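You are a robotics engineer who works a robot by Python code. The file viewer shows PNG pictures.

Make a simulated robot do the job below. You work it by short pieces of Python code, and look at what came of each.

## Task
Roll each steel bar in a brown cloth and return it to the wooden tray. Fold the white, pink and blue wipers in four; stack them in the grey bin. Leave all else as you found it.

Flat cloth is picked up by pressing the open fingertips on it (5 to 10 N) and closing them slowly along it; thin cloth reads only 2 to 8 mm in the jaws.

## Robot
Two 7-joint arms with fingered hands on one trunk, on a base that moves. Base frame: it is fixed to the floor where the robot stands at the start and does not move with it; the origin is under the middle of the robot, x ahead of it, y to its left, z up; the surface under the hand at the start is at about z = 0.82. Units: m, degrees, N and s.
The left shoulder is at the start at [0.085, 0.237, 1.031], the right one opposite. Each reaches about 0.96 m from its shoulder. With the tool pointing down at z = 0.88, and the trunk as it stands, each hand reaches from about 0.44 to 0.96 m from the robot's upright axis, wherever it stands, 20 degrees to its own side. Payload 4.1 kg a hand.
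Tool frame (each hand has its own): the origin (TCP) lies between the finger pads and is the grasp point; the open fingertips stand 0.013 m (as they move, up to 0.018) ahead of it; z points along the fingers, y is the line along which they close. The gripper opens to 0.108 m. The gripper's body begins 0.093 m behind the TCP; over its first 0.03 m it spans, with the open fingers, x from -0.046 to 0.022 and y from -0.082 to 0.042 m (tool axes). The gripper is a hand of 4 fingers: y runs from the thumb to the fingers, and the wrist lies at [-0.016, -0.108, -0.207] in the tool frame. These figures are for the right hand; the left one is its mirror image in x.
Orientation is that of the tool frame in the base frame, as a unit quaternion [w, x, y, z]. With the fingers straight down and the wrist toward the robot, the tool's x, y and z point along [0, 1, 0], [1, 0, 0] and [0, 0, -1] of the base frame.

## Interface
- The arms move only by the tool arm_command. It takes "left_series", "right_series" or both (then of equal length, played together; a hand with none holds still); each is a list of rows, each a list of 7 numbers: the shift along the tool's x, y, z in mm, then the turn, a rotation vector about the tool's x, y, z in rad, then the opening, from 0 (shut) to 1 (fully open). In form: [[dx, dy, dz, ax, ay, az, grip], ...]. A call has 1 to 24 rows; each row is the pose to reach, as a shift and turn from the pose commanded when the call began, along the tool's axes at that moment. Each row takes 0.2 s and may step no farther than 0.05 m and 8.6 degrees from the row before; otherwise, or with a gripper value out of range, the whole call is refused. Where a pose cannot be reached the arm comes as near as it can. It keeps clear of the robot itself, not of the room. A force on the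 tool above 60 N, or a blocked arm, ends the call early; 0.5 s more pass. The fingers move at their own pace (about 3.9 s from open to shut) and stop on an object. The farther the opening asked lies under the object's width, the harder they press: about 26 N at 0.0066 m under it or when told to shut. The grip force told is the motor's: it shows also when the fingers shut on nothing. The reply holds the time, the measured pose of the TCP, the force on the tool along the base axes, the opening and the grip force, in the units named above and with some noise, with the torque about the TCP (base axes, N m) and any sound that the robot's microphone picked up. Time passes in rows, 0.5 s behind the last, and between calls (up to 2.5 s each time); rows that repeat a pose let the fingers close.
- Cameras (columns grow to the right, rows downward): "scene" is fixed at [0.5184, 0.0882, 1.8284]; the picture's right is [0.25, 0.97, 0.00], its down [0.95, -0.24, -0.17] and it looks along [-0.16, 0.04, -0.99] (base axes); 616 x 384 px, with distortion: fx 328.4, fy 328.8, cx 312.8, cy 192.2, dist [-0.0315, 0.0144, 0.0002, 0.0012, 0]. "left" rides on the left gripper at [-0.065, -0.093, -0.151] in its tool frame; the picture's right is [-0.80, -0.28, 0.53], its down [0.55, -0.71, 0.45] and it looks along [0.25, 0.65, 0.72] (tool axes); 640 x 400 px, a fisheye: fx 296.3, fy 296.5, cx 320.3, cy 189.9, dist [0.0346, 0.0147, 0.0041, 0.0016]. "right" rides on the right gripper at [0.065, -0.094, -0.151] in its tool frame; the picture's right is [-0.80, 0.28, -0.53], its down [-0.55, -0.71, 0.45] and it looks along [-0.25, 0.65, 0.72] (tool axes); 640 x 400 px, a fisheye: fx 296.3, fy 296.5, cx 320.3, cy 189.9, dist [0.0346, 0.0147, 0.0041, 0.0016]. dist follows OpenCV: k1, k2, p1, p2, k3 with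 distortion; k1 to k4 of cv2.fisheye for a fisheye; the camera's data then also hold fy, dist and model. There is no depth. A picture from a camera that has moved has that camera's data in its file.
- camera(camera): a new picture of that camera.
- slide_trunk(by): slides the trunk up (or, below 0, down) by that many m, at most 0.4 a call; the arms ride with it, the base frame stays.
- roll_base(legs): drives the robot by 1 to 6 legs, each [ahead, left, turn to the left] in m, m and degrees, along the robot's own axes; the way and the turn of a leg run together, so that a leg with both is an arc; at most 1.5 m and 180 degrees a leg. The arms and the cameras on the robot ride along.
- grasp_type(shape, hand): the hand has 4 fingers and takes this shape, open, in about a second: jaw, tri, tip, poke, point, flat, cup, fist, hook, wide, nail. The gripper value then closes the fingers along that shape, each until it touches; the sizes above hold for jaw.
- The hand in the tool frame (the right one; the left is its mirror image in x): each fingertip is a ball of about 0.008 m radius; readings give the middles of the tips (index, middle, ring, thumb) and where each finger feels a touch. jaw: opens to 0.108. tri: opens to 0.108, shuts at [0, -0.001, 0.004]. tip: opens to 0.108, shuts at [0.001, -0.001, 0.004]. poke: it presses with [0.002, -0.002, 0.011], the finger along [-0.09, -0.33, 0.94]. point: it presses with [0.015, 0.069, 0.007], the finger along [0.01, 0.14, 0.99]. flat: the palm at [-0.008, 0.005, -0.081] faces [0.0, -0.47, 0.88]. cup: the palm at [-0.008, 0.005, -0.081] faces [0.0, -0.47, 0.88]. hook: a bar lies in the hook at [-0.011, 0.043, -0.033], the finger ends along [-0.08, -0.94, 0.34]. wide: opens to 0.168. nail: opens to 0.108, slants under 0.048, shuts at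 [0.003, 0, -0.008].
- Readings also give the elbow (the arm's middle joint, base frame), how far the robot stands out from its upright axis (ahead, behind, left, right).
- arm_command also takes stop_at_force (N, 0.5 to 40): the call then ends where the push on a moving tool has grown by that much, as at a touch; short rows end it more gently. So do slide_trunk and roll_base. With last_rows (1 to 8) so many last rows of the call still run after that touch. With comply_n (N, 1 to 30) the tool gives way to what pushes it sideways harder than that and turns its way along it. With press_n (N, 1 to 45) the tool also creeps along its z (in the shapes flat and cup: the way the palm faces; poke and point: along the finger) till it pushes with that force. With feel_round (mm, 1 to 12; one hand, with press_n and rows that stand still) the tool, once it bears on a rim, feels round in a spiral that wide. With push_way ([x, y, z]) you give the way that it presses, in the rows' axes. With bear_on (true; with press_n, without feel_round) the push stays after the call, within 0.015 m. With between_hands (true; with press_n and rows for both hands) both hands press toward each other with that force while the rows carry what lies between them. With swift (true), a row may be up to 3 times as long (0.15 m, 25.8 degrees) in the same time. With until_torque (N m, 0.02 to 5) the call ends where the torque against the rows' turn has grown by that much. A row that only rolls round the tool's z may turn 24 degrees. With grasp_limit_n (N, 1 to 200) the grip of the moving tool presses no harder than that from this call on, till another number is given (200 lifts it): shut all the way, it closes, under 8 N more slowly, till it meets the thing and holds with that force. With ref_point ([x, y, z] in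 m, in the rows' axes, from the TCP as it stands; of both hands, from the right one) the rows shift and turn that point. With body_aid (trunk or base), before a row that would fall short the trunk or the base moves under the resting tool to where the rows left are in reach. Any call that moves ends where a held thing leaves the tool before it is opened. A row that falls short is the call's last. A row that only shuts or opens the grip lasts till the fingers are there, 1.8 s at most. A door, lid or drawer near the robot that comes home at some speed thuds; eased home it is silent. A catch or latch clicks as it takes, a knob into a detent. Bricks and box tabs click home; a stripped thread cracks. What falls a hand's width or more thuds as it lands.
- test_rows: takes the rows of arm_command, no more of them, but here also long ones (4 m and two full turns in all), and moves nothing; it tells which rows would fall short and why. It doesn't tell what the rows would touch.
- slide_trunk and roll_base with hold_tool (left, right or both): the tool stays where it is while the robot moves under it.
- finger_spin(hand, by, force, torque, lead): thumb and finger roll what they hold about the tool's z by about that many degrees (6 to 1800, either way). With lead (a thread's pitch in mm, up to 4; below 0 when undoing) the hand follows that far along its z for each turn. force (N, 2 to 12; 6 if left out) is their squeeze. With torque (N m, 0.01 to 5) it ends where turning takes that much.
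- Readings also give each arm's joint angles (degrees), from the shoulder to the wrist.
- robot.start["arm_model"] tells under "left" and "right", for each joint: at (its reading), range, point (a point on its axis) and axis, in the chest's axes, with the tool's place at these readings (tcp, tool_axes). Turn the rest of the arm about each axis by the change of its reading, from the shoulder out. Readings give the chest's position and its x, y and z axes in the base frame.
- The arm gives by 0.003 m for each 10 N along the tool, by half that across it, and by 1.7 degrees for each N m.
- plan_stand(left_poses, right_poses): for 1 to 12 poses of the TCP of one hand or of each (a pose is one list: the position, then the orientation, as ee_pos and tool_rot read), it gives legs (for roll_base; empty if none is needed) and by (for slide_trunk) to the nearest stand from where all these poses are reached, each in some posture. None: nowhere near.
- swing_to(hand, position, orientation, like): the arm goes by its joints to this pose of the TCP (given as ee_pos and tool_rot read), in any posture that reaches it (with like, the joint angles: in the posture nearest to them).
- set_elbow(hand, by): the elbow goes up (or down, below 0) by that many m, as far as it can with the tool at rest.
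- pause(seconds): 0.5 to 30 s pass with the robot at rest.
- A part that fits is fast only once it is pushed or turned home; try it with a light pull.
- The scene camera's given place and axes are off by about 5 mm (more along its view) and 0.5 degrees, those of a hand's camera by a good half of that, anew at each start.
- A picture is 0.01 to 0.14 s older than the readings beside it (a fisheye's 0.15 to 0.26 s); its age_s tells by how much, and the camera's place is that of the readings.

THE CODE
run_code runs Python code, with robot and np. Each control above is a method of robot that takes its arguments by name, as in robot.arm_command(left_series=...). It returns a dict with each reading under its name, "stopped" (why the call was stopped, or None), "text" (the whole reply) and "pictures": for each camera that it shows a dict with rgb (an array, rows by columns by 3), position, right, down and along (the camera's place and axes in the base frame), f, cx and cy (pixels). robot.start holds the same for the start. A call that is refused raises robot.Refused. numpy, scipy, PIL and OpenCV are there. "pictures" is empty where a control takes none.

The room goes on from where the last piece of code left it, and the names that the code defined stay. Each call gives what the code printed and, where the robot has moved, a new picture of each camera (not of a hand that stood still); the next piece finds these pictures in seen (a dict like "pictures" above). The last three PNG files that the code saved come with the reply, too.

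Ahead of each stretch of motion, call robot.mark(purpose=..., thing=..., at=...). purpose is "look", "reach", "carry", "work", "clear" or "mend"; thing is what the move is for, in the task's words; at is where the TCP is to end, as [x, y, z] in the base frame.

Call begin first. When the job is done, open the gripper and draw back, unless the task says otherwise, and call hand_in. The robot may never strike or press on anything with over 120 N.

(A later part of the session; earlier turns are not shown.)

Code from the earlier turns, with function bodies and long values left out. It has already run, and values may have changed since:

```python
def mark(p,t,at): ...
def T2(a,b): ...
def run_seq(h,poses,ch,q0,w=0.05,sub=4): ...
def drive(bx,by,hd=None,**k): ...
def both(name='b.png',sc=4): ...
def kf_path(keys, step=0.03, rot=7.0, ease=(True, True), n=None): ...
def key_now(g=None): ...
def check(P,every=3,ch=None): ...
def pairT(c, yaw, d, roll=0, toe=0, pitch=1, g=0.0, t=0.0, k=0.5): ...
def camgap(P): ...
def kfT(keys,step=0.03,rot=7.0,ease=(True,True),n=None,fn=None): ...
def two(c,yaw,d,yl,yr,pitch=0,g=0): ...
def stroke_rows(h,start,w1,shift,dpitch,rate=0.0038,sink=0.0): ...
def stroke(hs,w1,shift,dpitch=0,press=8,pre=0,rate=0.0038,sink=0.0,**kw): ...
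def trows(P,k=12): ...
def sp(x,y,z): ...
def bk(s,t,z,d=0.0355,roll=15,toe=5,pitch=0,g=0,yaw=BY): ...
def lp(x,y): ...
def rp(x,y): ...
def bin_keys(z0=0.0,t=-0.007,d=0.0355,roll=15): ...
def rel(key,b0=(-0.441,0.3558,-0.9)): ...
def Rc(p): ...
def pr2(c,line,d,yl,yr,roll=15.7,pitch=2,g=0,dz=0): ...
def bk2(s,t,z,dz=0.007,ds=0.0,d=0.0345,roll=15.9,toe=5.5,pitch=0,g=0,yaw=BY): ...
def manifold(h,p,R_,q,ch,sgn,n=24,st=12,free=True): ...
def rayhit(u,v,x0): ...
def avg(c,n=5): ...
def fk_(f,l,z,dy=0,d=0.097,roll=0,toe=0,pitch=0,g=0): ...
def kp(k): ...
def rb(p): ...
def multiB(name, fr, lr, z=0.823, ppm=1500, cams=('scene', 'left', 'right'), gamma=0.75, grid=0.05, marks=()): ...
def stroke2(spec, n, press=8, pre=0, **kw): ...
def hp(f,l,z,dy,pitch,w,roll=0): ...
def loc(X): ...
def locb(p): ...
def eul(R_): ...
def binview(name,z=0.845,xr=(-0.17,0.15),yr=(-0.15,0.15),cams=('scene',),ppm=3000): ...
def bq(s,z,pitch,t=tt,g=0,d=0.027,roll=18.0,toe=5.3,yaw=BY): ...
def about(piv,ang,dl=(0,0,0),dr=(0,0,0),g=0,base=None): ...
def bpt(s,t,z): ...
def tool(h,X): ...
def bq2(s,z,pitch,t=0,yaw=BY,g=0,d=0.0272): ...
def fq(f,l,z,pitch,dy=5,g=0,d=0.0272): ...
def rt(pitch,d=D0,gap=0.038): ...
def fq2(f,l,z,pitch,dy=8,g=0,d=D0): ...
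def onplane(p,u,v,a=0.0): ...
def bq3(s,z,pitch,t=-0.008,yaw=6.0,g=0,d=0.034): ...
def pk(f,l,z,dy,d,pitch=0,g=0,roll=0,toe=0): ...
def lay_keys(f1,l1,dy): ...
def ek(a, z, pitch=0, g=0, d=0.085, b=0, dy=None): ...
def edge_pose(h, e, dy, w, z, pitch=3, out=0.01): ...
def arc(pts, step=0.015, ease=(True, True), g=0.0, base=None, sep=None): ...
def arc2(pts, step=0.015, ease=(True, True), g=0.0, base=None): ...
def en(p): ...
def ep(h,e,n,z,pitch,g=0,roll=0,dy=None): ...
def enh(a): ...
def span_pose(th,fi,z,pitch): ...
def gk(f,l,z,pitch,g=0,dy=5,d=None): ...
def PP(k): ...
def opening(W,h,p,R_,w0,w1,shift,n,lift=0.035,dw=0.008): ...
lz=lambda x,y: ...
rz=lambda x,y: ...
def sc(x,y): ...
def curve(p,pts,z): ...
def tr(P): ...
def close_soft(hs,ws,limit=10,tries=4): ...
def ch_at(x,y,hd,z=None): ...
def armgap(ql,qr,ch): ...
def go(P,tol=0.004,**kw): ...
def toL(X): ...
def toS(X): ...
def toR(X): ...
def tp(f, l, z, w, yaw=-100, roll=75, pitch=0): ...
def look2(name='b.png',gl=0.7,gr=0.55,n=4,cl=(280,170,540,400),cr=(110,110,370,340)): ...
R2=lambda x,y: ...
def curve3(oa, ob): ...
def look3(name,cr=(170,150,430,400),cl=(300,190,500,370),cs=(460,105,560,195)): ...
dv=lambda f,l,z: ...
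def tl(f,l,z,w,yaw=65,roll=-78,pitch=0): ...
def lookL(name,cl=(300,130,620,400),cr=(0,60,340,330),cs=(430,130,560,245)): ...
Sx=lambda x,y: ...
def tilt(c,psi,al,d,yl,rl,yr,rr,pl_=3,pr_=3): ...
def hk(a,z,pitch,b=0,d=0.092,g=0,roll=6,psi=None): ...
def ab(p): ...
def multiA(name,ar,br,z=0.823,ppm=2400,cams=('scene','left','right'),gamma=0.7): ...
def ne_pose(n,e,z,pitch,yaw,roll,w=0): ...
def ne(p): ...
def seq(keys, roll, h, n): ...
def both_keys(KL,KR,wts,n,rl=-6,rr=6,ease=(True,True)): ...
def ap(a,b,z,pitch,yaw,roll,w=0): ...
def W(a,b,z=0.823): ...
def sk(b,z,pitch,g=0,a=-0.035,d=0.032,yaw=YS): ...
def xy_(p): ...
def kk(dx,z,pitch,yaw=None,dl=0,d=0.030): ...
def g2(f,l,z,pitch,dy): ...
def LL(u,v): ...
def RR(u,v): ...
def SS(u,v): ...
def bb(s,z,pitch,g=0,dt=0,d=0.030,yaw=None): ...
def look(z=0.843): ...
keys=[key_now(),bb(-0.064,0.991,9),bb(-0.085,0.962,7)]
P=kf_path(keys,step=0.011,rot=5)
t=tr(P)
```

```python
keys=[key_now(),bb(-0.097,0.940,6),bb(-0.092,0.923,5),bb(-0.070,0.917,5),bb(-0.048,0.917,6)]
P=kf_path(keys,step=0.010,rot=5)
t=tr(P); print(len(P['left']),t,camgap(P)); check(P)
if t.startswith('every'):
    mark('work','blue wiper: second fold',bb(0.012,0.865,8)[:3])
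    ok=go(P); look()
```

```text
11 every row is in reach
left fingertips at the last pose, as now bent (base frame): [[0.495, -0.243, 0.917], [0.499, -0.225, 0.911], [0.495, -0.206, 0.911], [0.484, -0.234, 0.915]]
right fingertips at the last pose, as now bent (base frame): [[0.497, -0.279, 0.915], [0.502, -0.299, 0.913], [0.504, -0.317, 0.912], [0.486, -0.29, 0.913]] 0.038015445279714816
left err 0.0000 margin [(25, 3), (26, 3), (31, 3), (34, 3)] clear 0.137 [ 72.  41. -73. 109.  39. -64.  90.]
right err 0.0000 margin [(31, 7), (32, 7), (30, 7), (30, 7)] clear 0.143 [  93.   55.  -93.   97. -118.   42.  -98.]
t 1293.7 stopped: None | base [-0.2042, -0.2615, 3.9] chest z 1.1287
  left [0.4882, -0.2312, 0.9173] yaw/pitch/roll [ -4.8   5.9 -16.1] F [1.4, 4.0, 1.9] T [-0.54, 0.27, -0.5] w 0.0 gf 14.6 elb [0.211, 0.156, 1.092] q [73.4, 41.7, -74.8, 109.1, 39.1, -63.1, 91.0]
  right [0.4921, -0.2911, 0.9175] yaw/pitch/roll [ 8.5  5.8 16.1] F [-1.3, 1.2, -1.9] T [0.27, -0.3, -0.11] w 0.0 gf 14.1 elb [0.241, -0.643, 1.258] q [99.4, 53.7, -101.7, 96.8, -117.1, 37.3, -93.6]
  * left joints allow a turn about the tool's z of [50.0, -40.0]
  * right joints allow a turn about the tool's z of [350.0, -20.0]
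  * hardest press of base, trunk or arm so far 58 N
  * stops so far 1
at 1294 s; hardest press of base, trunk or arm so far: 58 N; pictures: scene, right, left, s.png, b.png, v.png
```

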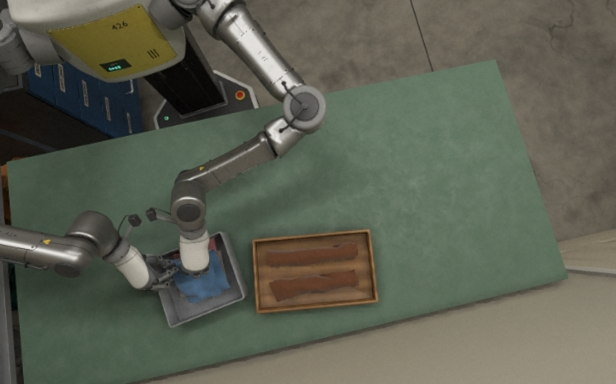

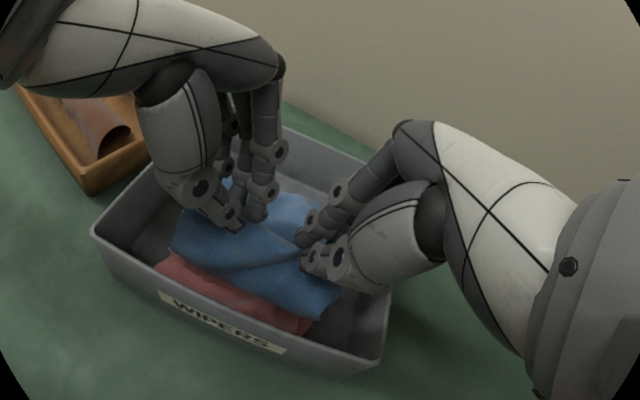

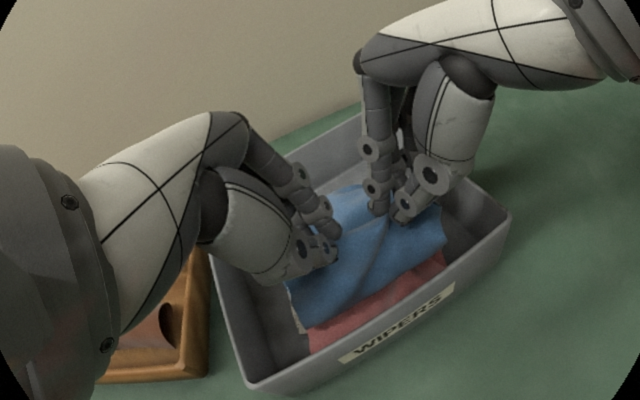

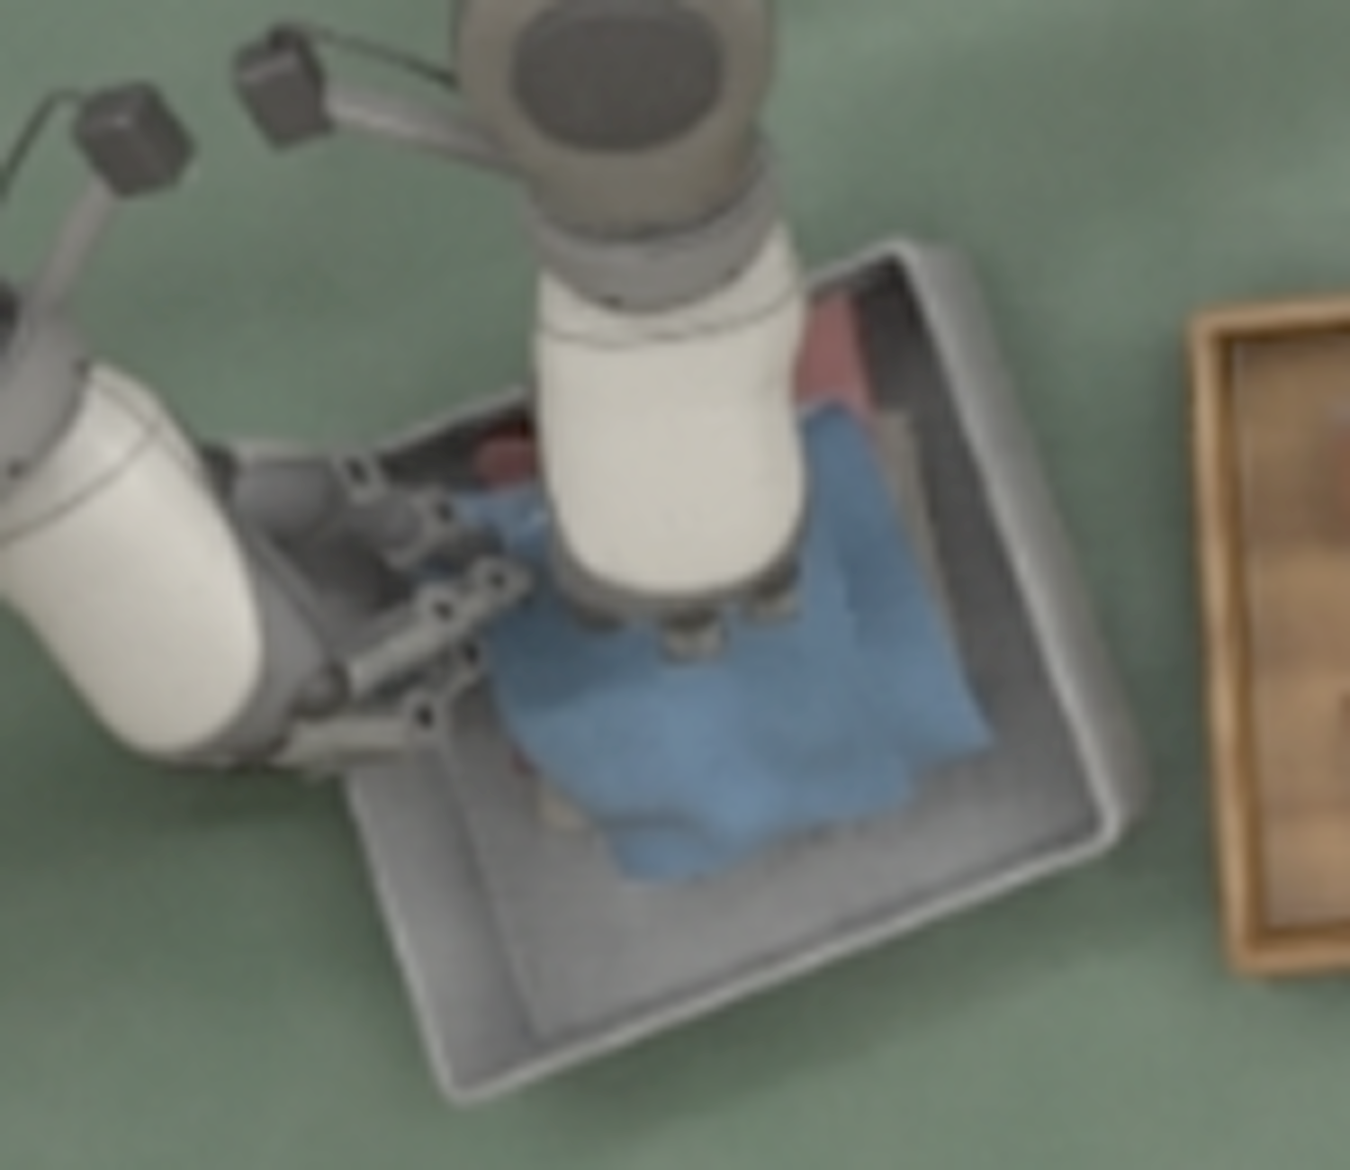

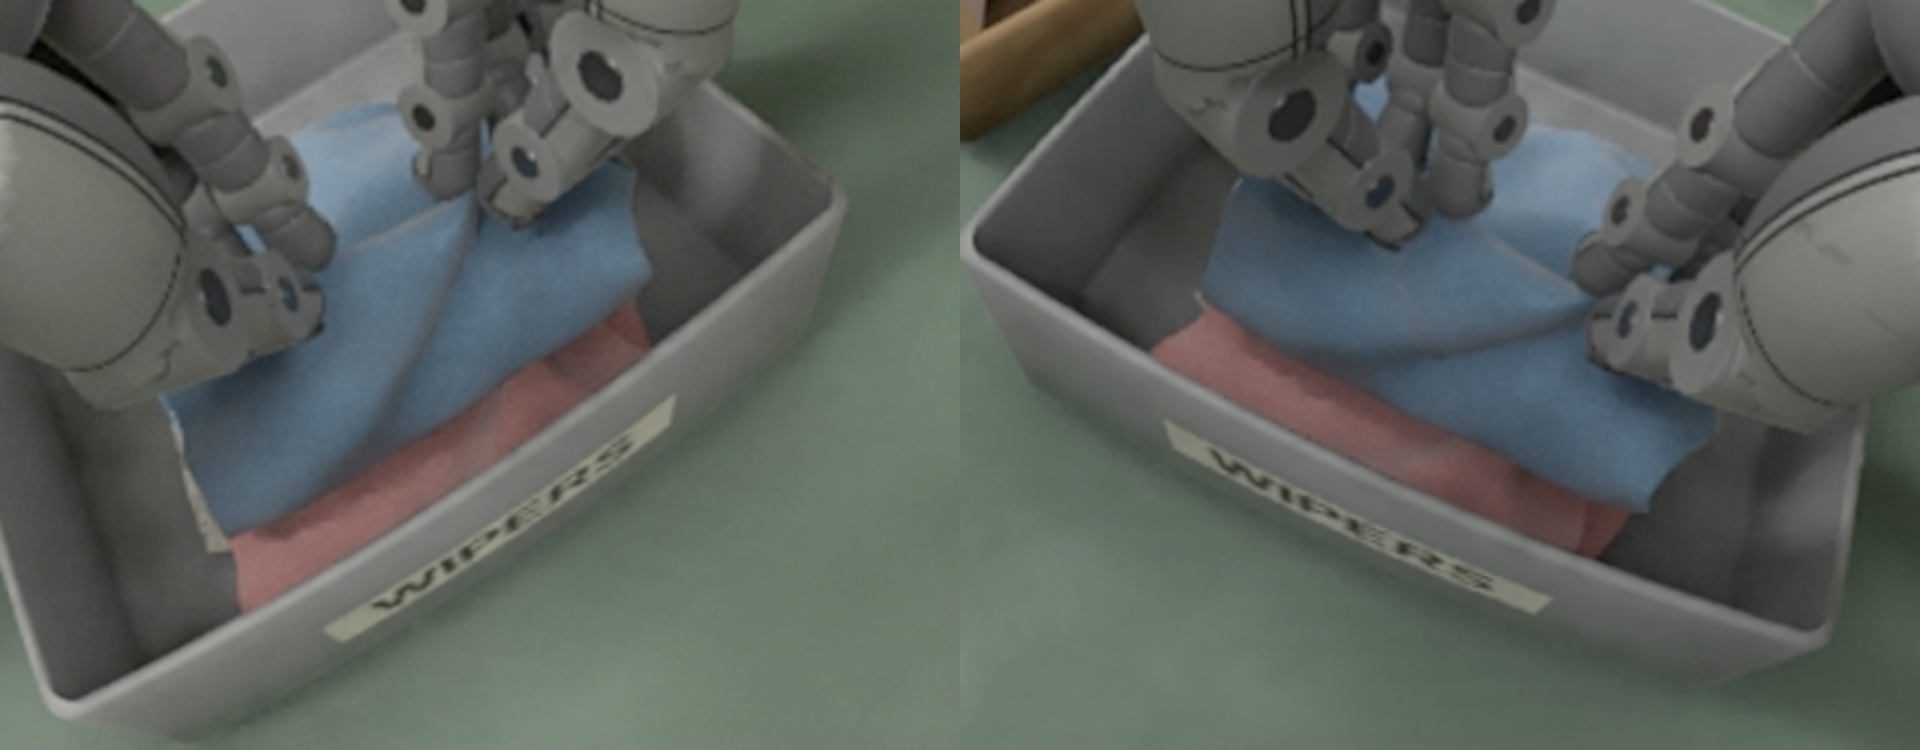

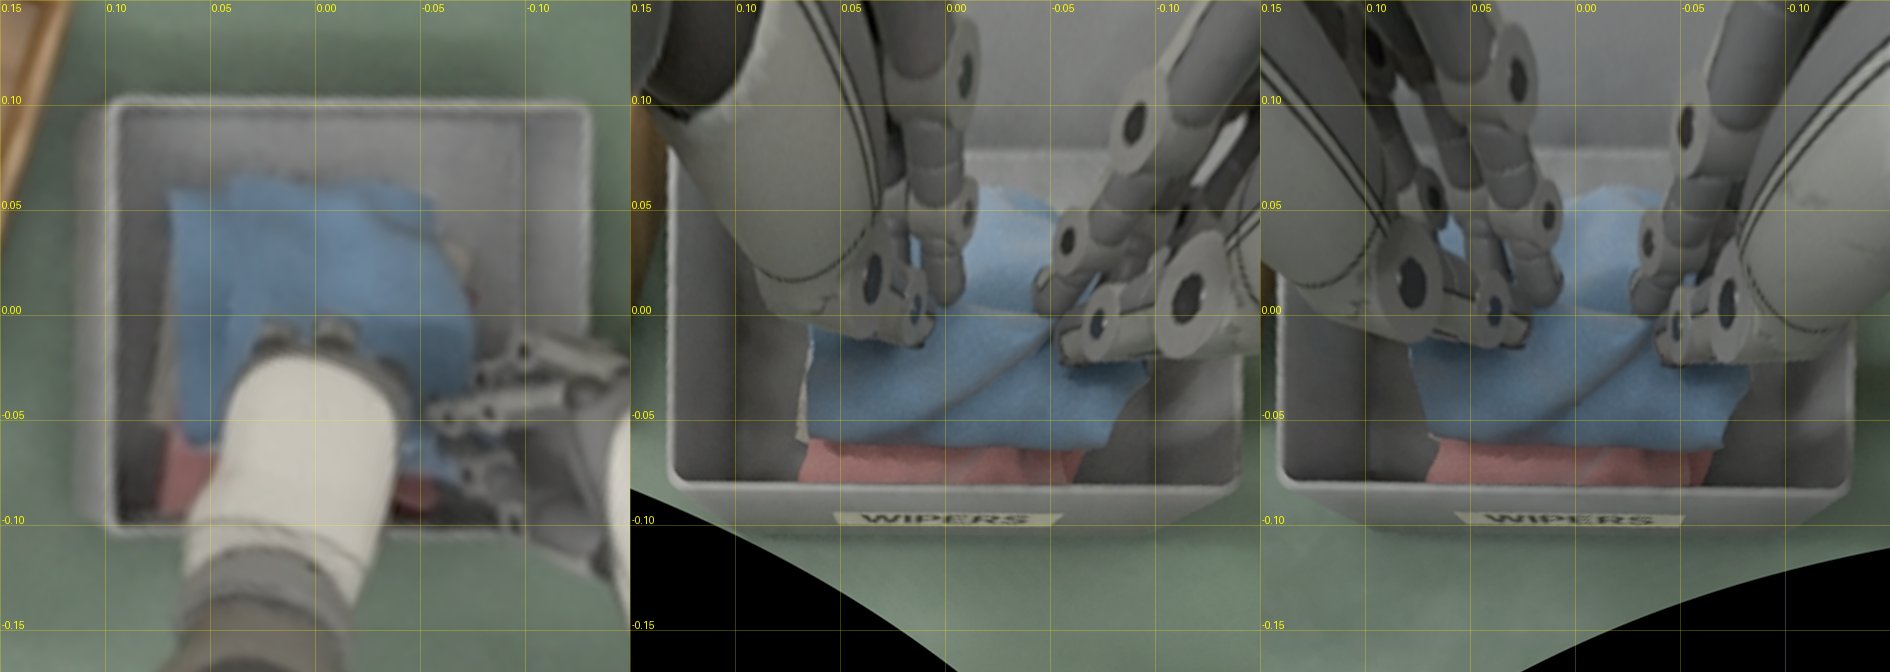

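```python
keys=[key_now(),bb(-0.02,0.913,12,dt=0.001),bb(0.006,0.897,18,dt=0.003)]
P=kf_path(keys,step=0.010,rot=3)
t=tr(P); print(len(P['left']),t,camgap(P)); check(P)
if t.startswith('every'):
    ok=go(P); look(0.85)
```

```text
8 every row is in reach
left fingertips at the last pose, as now bent (base frame): [[0.549, -0.237, 0.899], [0.553, -0.22, 0.893], [0.549, -0.201, 0.891], [0.538, -0.229, 0.894]]
right fingertips at the last pose, as now bent (base frame): [[0.552, -0.274, 0.897], [0.556, -0.295, 0.894], [0.558, -0.312, 0.893], [0.541, -0.285, 0.892]] 0.03808596397502928
left err 0.0000 margin [(36, 3), (40, 3), (43, 3)] clear 0.073 [ 65.  37. -72. 100.  20. -58.  92.]
right err 0.0000 margin [(26, 7), (27, 4), (23, 4)] clear 0.093 [  87.   52.  -88.   95. -141.   42.  -85.]
t 1295.8 stopped: None | base [-0.2042, -0.2615, 3.9] chest z 1.1273
  left [0.5423, -0.2265, 0.897] yaw/pitch/roll [ -5.7  17.9 -17. ] F [-0.4, 2.7, 0.9] T [-0.37, -0.03, -0.29] w 0.0 gf 14.7 elb [0.206, 0.147, 1.047] q [67.7, 38.4, -75.1, 100.7, 20.3, -56.4, 95.3]
  right [0.5451, -0.2863, 0.8982] yaw/pitch/roll [ 9.5 17.8 16.9] F [-1.0, 1.4, -0.2] T [-0.23, 0.02, -0.25] w 0.0 gf 13.9 elb [0.2539, -0.638, 1.215] q [92.4, 50.7, -96.2, 94.9, -141.3, 39.5, -78.4]
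  * left joints allow a turn about the tool's z of [150.0, -40.0]
  * right joints allow a turn about the tool's z of [310.0, -150.0]
  * hardest press of base, trunk or arm so far 58 N
  * stops so far 1
at 1296 s; hardest press of base, trunk or arm so far: 58 N; pictures: scene, right, left, s.png, b.png, v.png
```

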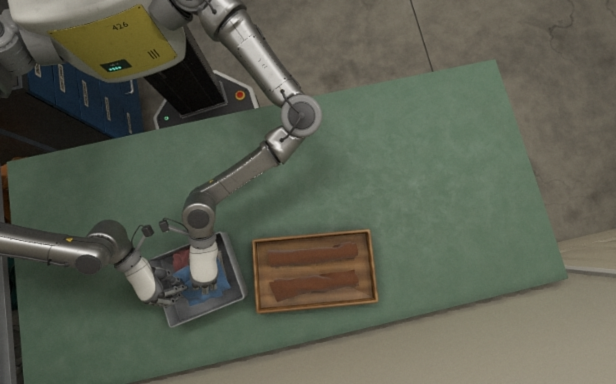

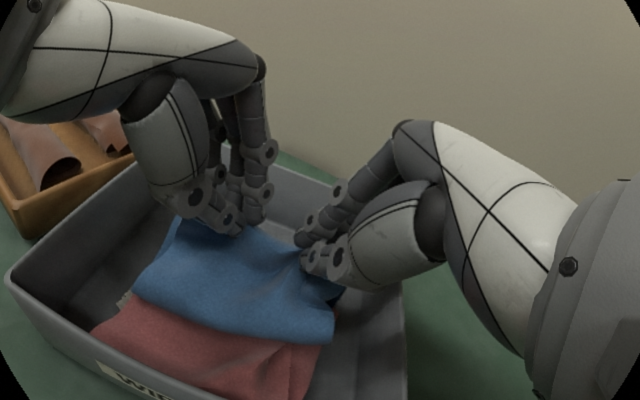

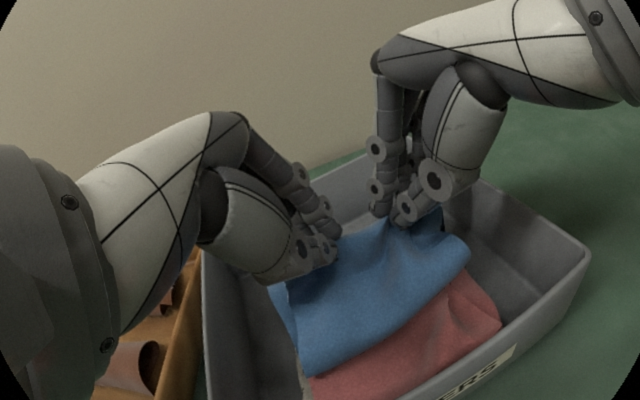

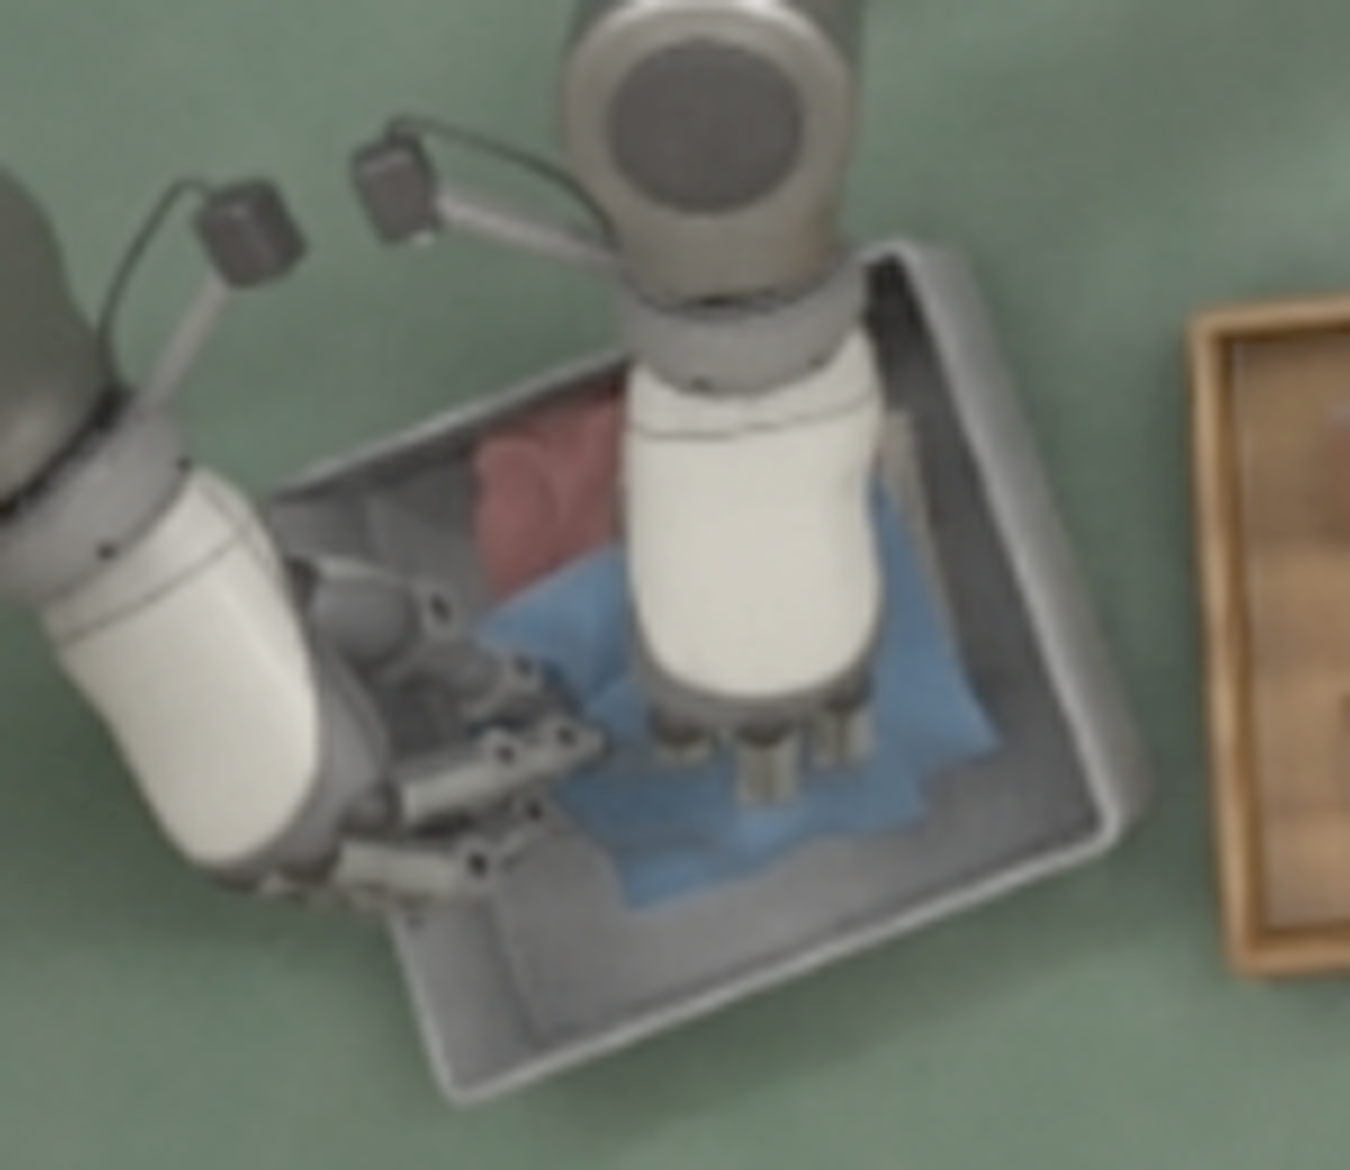

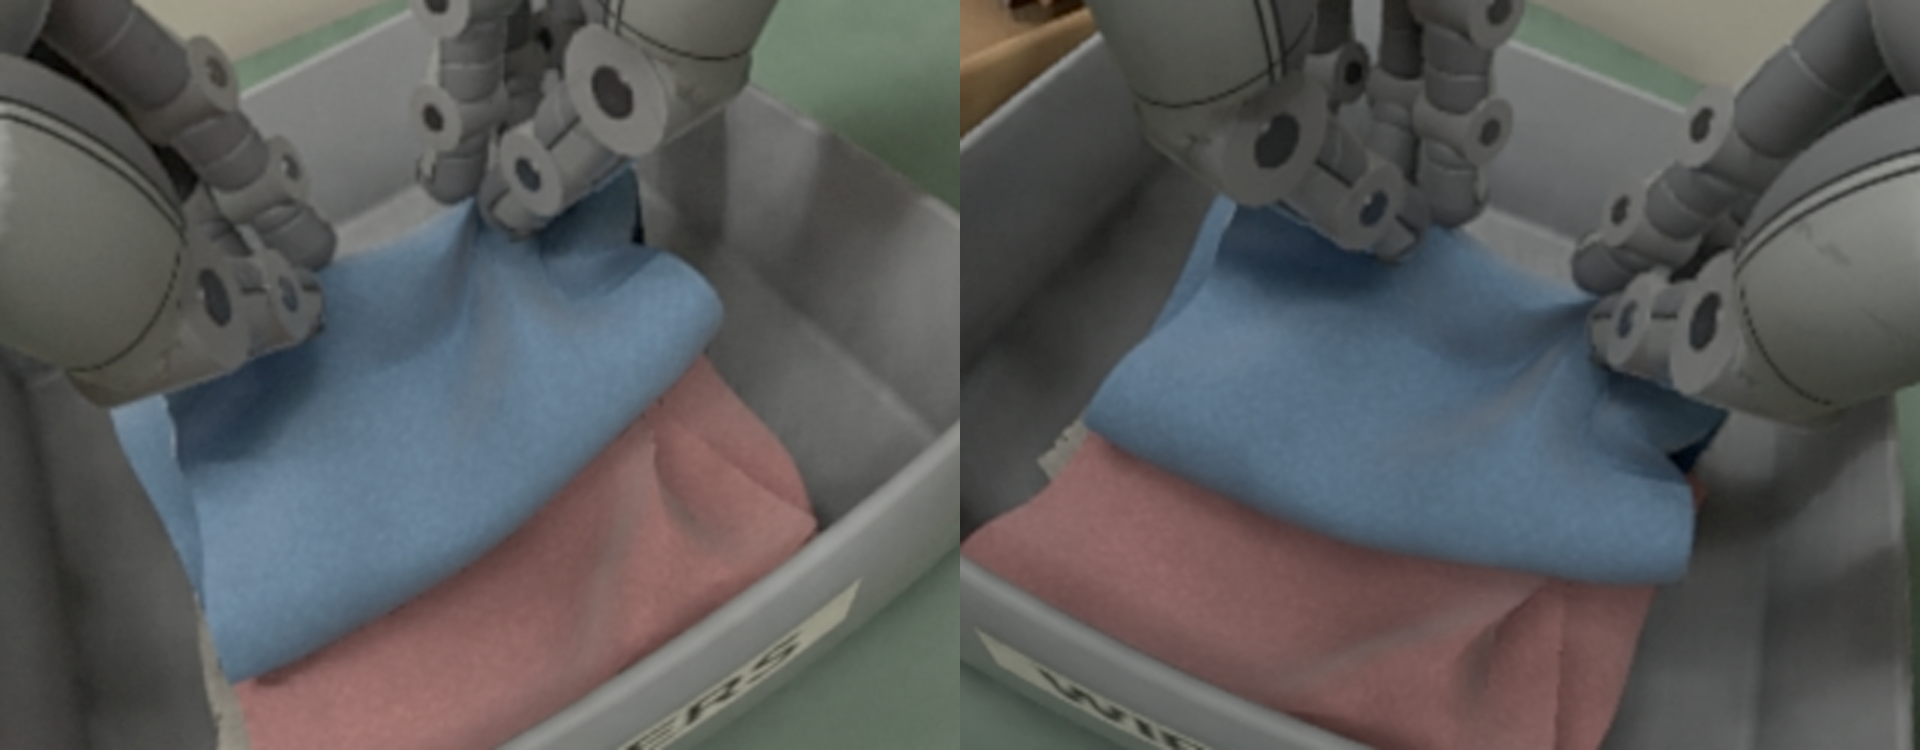

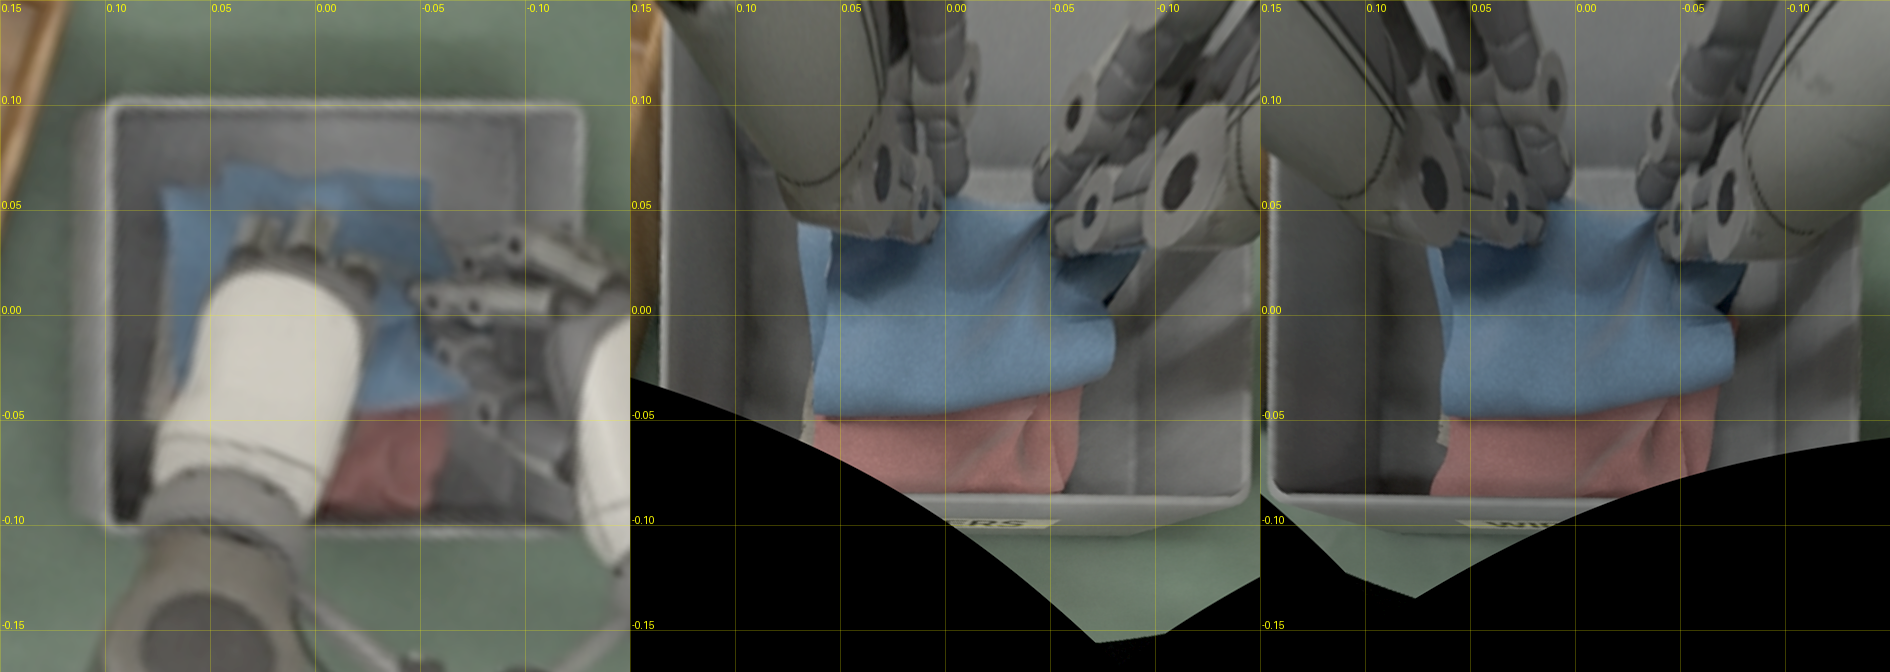

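```python
keys=[key_now(),bb(-0.022,0.913,13,dt=0.002),bb(-0.06,0.927,9,dt=0.001,yaw=1),bb(-0.09,0.950,7,yaw=-0.5),bb(-0.106,0.966,7,yaw=-2,dt=-0.001)]
P=kf_path(keys,step=0.011,rot=3)
t=tr(P); print(len(P['left']),t,camgap(P)); check(P)
if t.startswith('every'):
    mark('mend','blue wiper: centre it on the stack',bb(-0.106,0.966,7)[:3])
    ok=go(P); look(0.843)
```

```text
14 every row is in reach
left fingertips at the last pose, as now bent (base frame): [[0.438, -0.246, 0.966], [0.443, -0.228, 0.96], [0.44, -0.209, 0.96], [0.428, -0.236, 0.964]]
right fingertips at the last pose, as now bent (base frame): [[0.437, -0.282, 0.964], [0.441, -0.303, 0.962], [0.442, -0.32, 0.961], [0.426, -0.293, 0.962]] 0.03810955598104059
left err 0.0000 margin [(39, 3), (34, 3), (29, 3), (24, 3), (23, 3)] clear 0.087 [ 74.  45. -69. 121.  42. -70.  91.]
right err 0.0000 margin [(27, 7), (30, 7), (34, 7), (34, 3), (32, 3)] clear 0.106 [  96.   60.  -88.  112. -121.   55.  -87.]
t 1299.1 stopped: None | base [-0.2042, -0.2615, 3.9] chest z 1.1284
  left [0.4325, -0.2339, 0.966] yaw/pitch/roll [ -8.7   7.  -16.1] F [0.1, 1.9, 0.7] T [-0.39, -0.01, -0.23] w 0.0 gf 14.5 elb [0.202, 0.179, 1.121] q [76.1, 46.7, -73.0, 121.3, 41.5, -67.3, 93.2]
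  right [0.4318, -0.294, 0.9667] yaw/pitch/roll [ 5.1  7.1 16.3] F [0.0, 1.0, -2.1] T [0.08, -0.16, 0.06] w 0.0 gf 14.3 elb [0.217, -0.663, 1.293] q [104.8, 58.7, -98.8, 111.3, -121.0, 48.5, -81.3]
  * left joints allow a turn about the tool's z of [50.0, -50.0]
  * right joints allow a turn about the tool's z of [360.0, -30.0]
  * hardest press of base, trunk or arm so far 58 N
  * stops so far 1
at 1299 s; hardest press of base, trunk or arm so far: 58 N; pictures: scene, right, left, s.png, b.png, v.png
```

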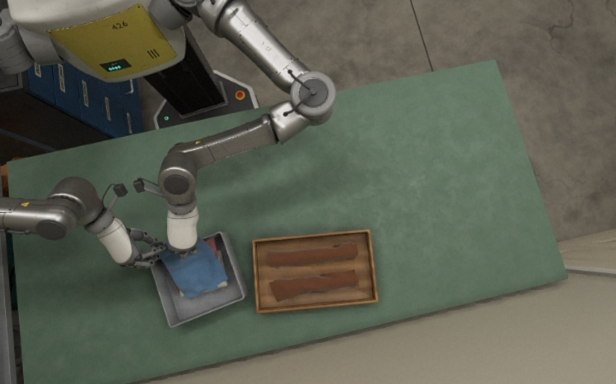

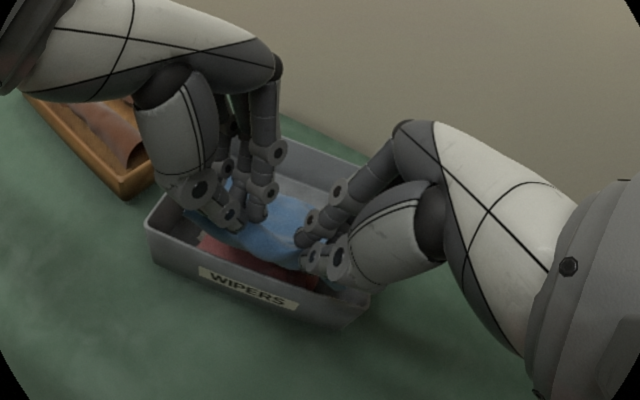

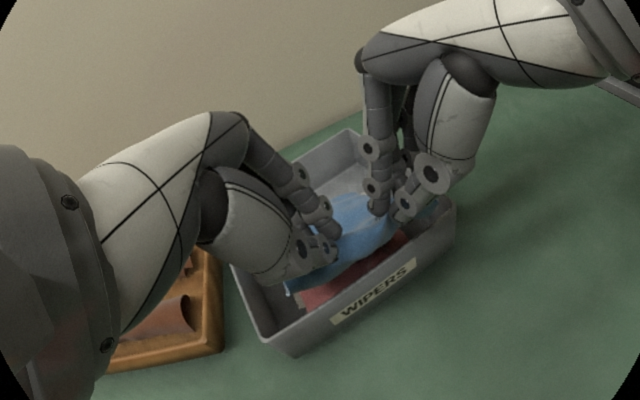

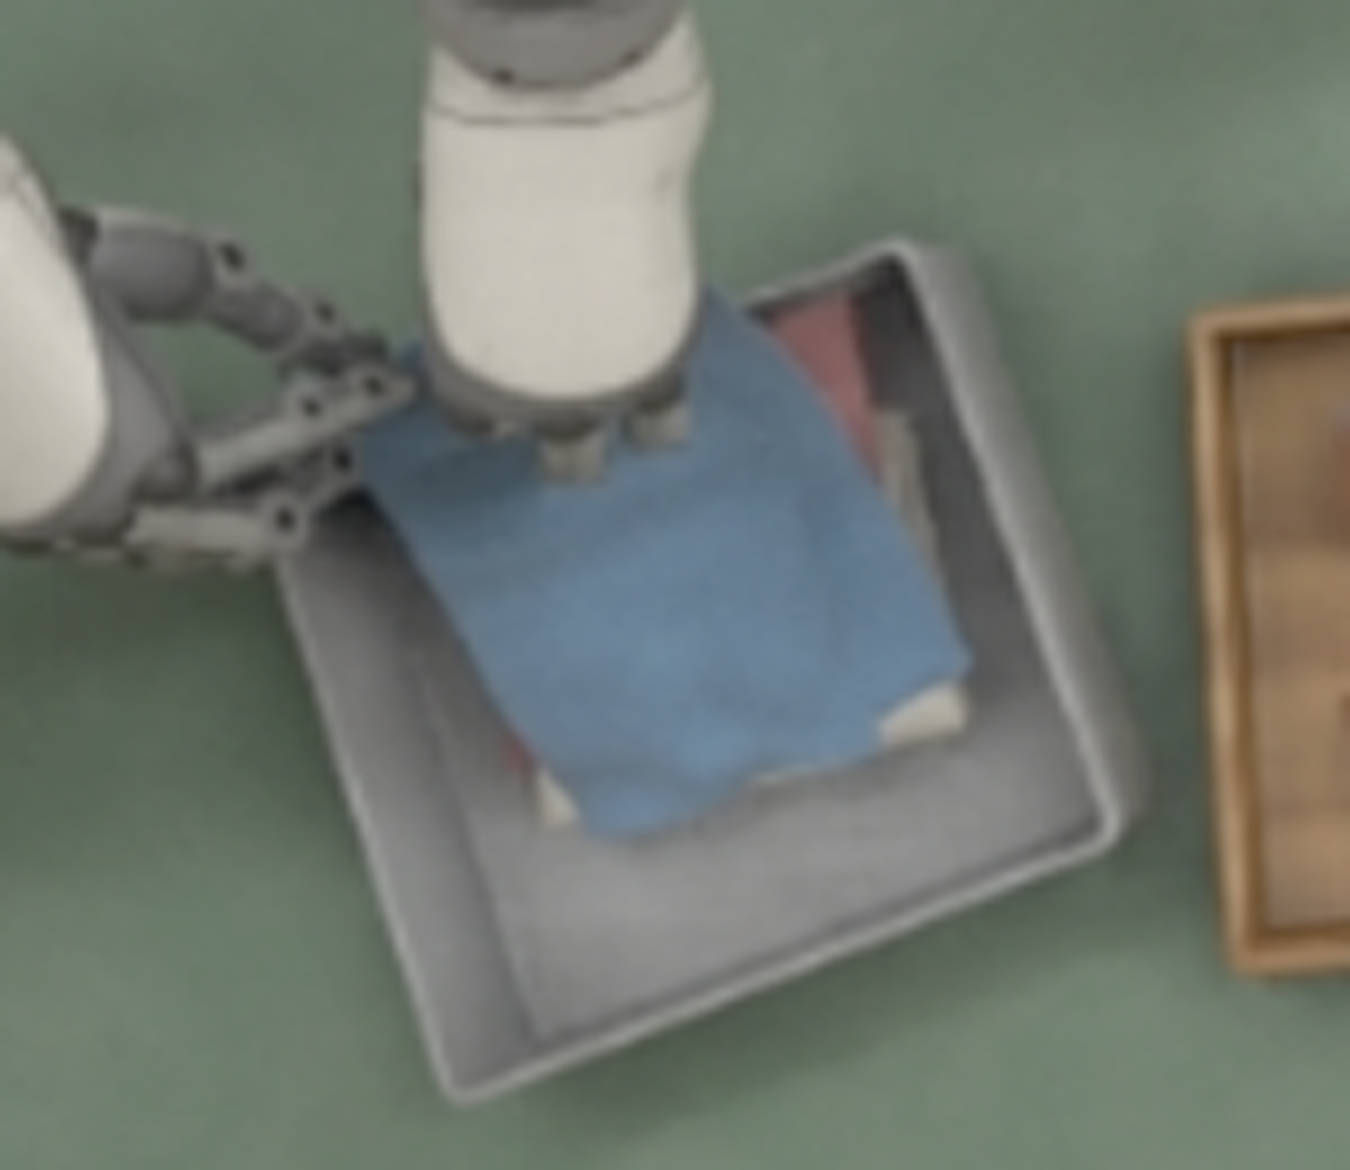

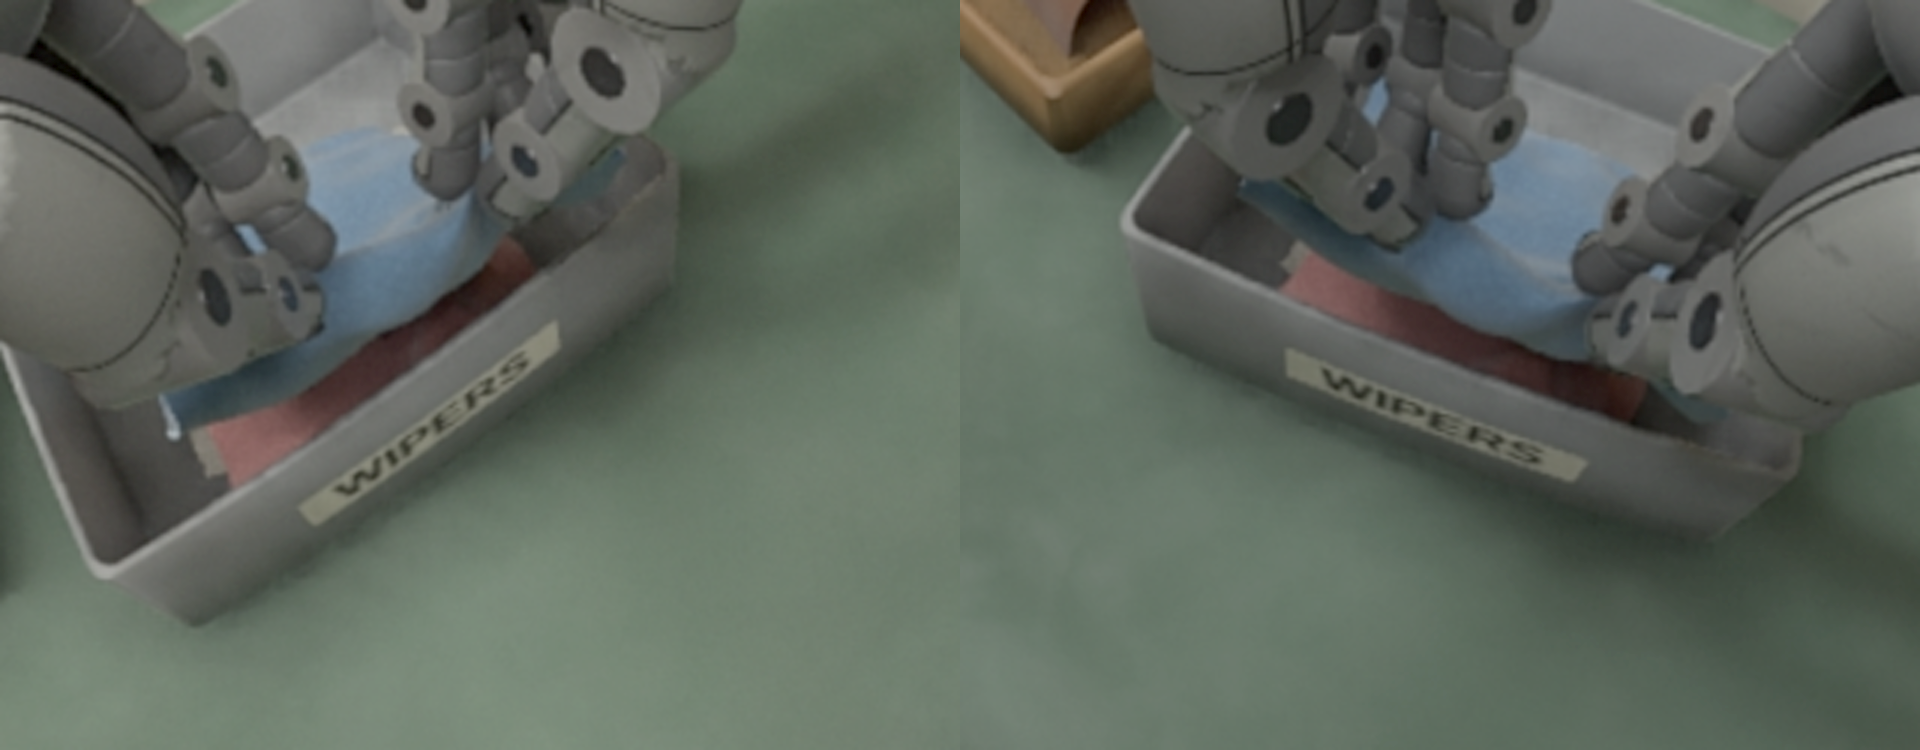

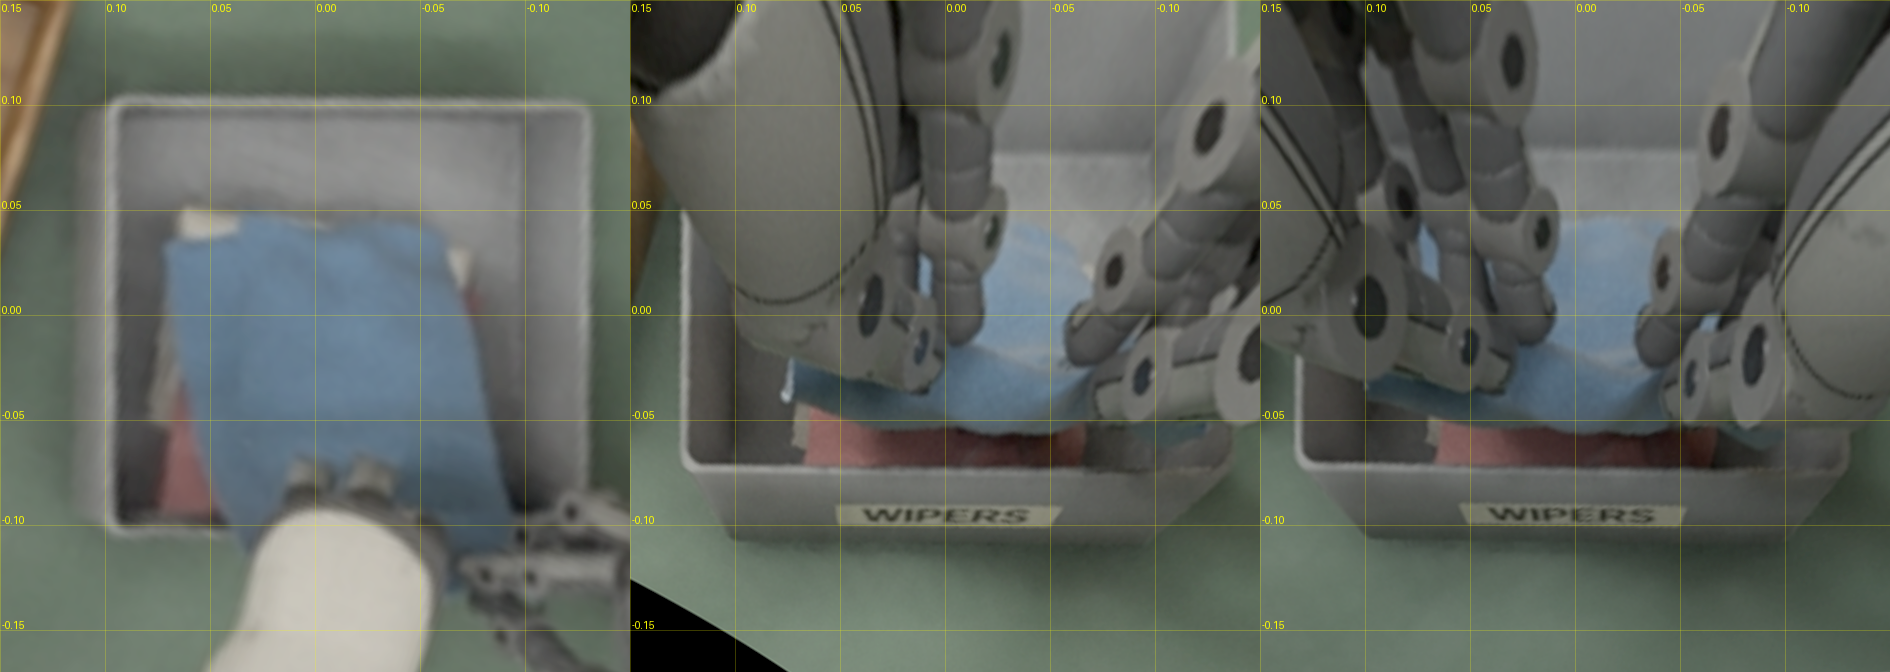

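```python
keys=[key_now(),bb(-0.114,0.943,6,yaw=-2,dt=-0.001),bb(-0.108,0.926,5,yaw=-2),bb(-0.088,0.919,5,yaw=-1.5,dt=0.001),bb(-0.066,0.917,7,yaw=-1,dt=0.003),bb(-0.04,0.911,12,yaw=-0.5,dt=0.006),bb(-0.017,0.895,17,yaw=0,dt=0.008)]
P=kf_path(keys,step=0.010,rot=3)
t=tr(P); print(len(P['left']),t,camgap(P)); check(P)
if t.startswith('every'):
    mark('work','blue wiper: second fold',bb(-0.012,0.865,15)[:3])
    ok=go(P); look(0.85)
```

```text
16 every row is in reach
left fingertips at the last pose, as now bent (base frame): [[0.526, -0.233, 0.896], [0.531, -0.216, 0.89], [0.527, -0.197, 0.889], [0.515, -0.225, 0.892]]
right fingertips at the last pose, as now bent (base frame): [[0.527, -0.27, 0.895], [0.531, -0.291, 0.892], [0.532, -0.308, 0.891], [0.516, -0.281, 0.89]] 0.038017331781835174
left err 0.0000 margin [(22, 3), (24, 3), (28, 3), (33, 3), (37, 3), (39, 3)] clear 0.087 [ 64.  39. -71. 105.  21. -59.  90.]
right err 0.0000 margin [(32, 3), (33, 3), (36, 7), (32, 4), (23, 4), (22, 4)] clear 0.099 [  85.   52.  -86.  100. -142.   49.  -83.]
t 1303.1 stopped: None | base [-0.2042, -0.2615, 3.9] chest z 1.1277
  left [0.5198, -0.2226, 0.8955] yaw/pitch/roll [ -7.6  16.9 -16.9] F [-0.8, 2.2, 0.9] T [-0.35, 0.0, -0.13] w 0.0 gf 13.8 elb [0.198, 0.161, 1.045] q [66.4, 40.4, -74.4, 105.1, 21.3, -56.9, 93.7]
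  right [0.5208, -0.2828, 0.8954] yaw/pitch/roll [ 7.6 16.9 16.9] F [0.6, 0.9, -1.3] T [0.11, 0.11, 0.08] w 0.0 gf 14.3 elb [0.253, -0.637, 1.219] q [93.1, 50.9, -96.4, 99.8, -142.8, 44.7, -73.8]
  * left joints allow a turn about the tool's z of [360.0, -40.0]
  * right joints allow a turn about the tool's z of [310.0, -160.0]
  * hardest press of base, trunk or arm so far 58 N
  * stops so far 1
at 1303 s; hardest press of base, trunk or arm so far: 58 N; pictures: scene, right, left, s.png, b.png, v.png
```

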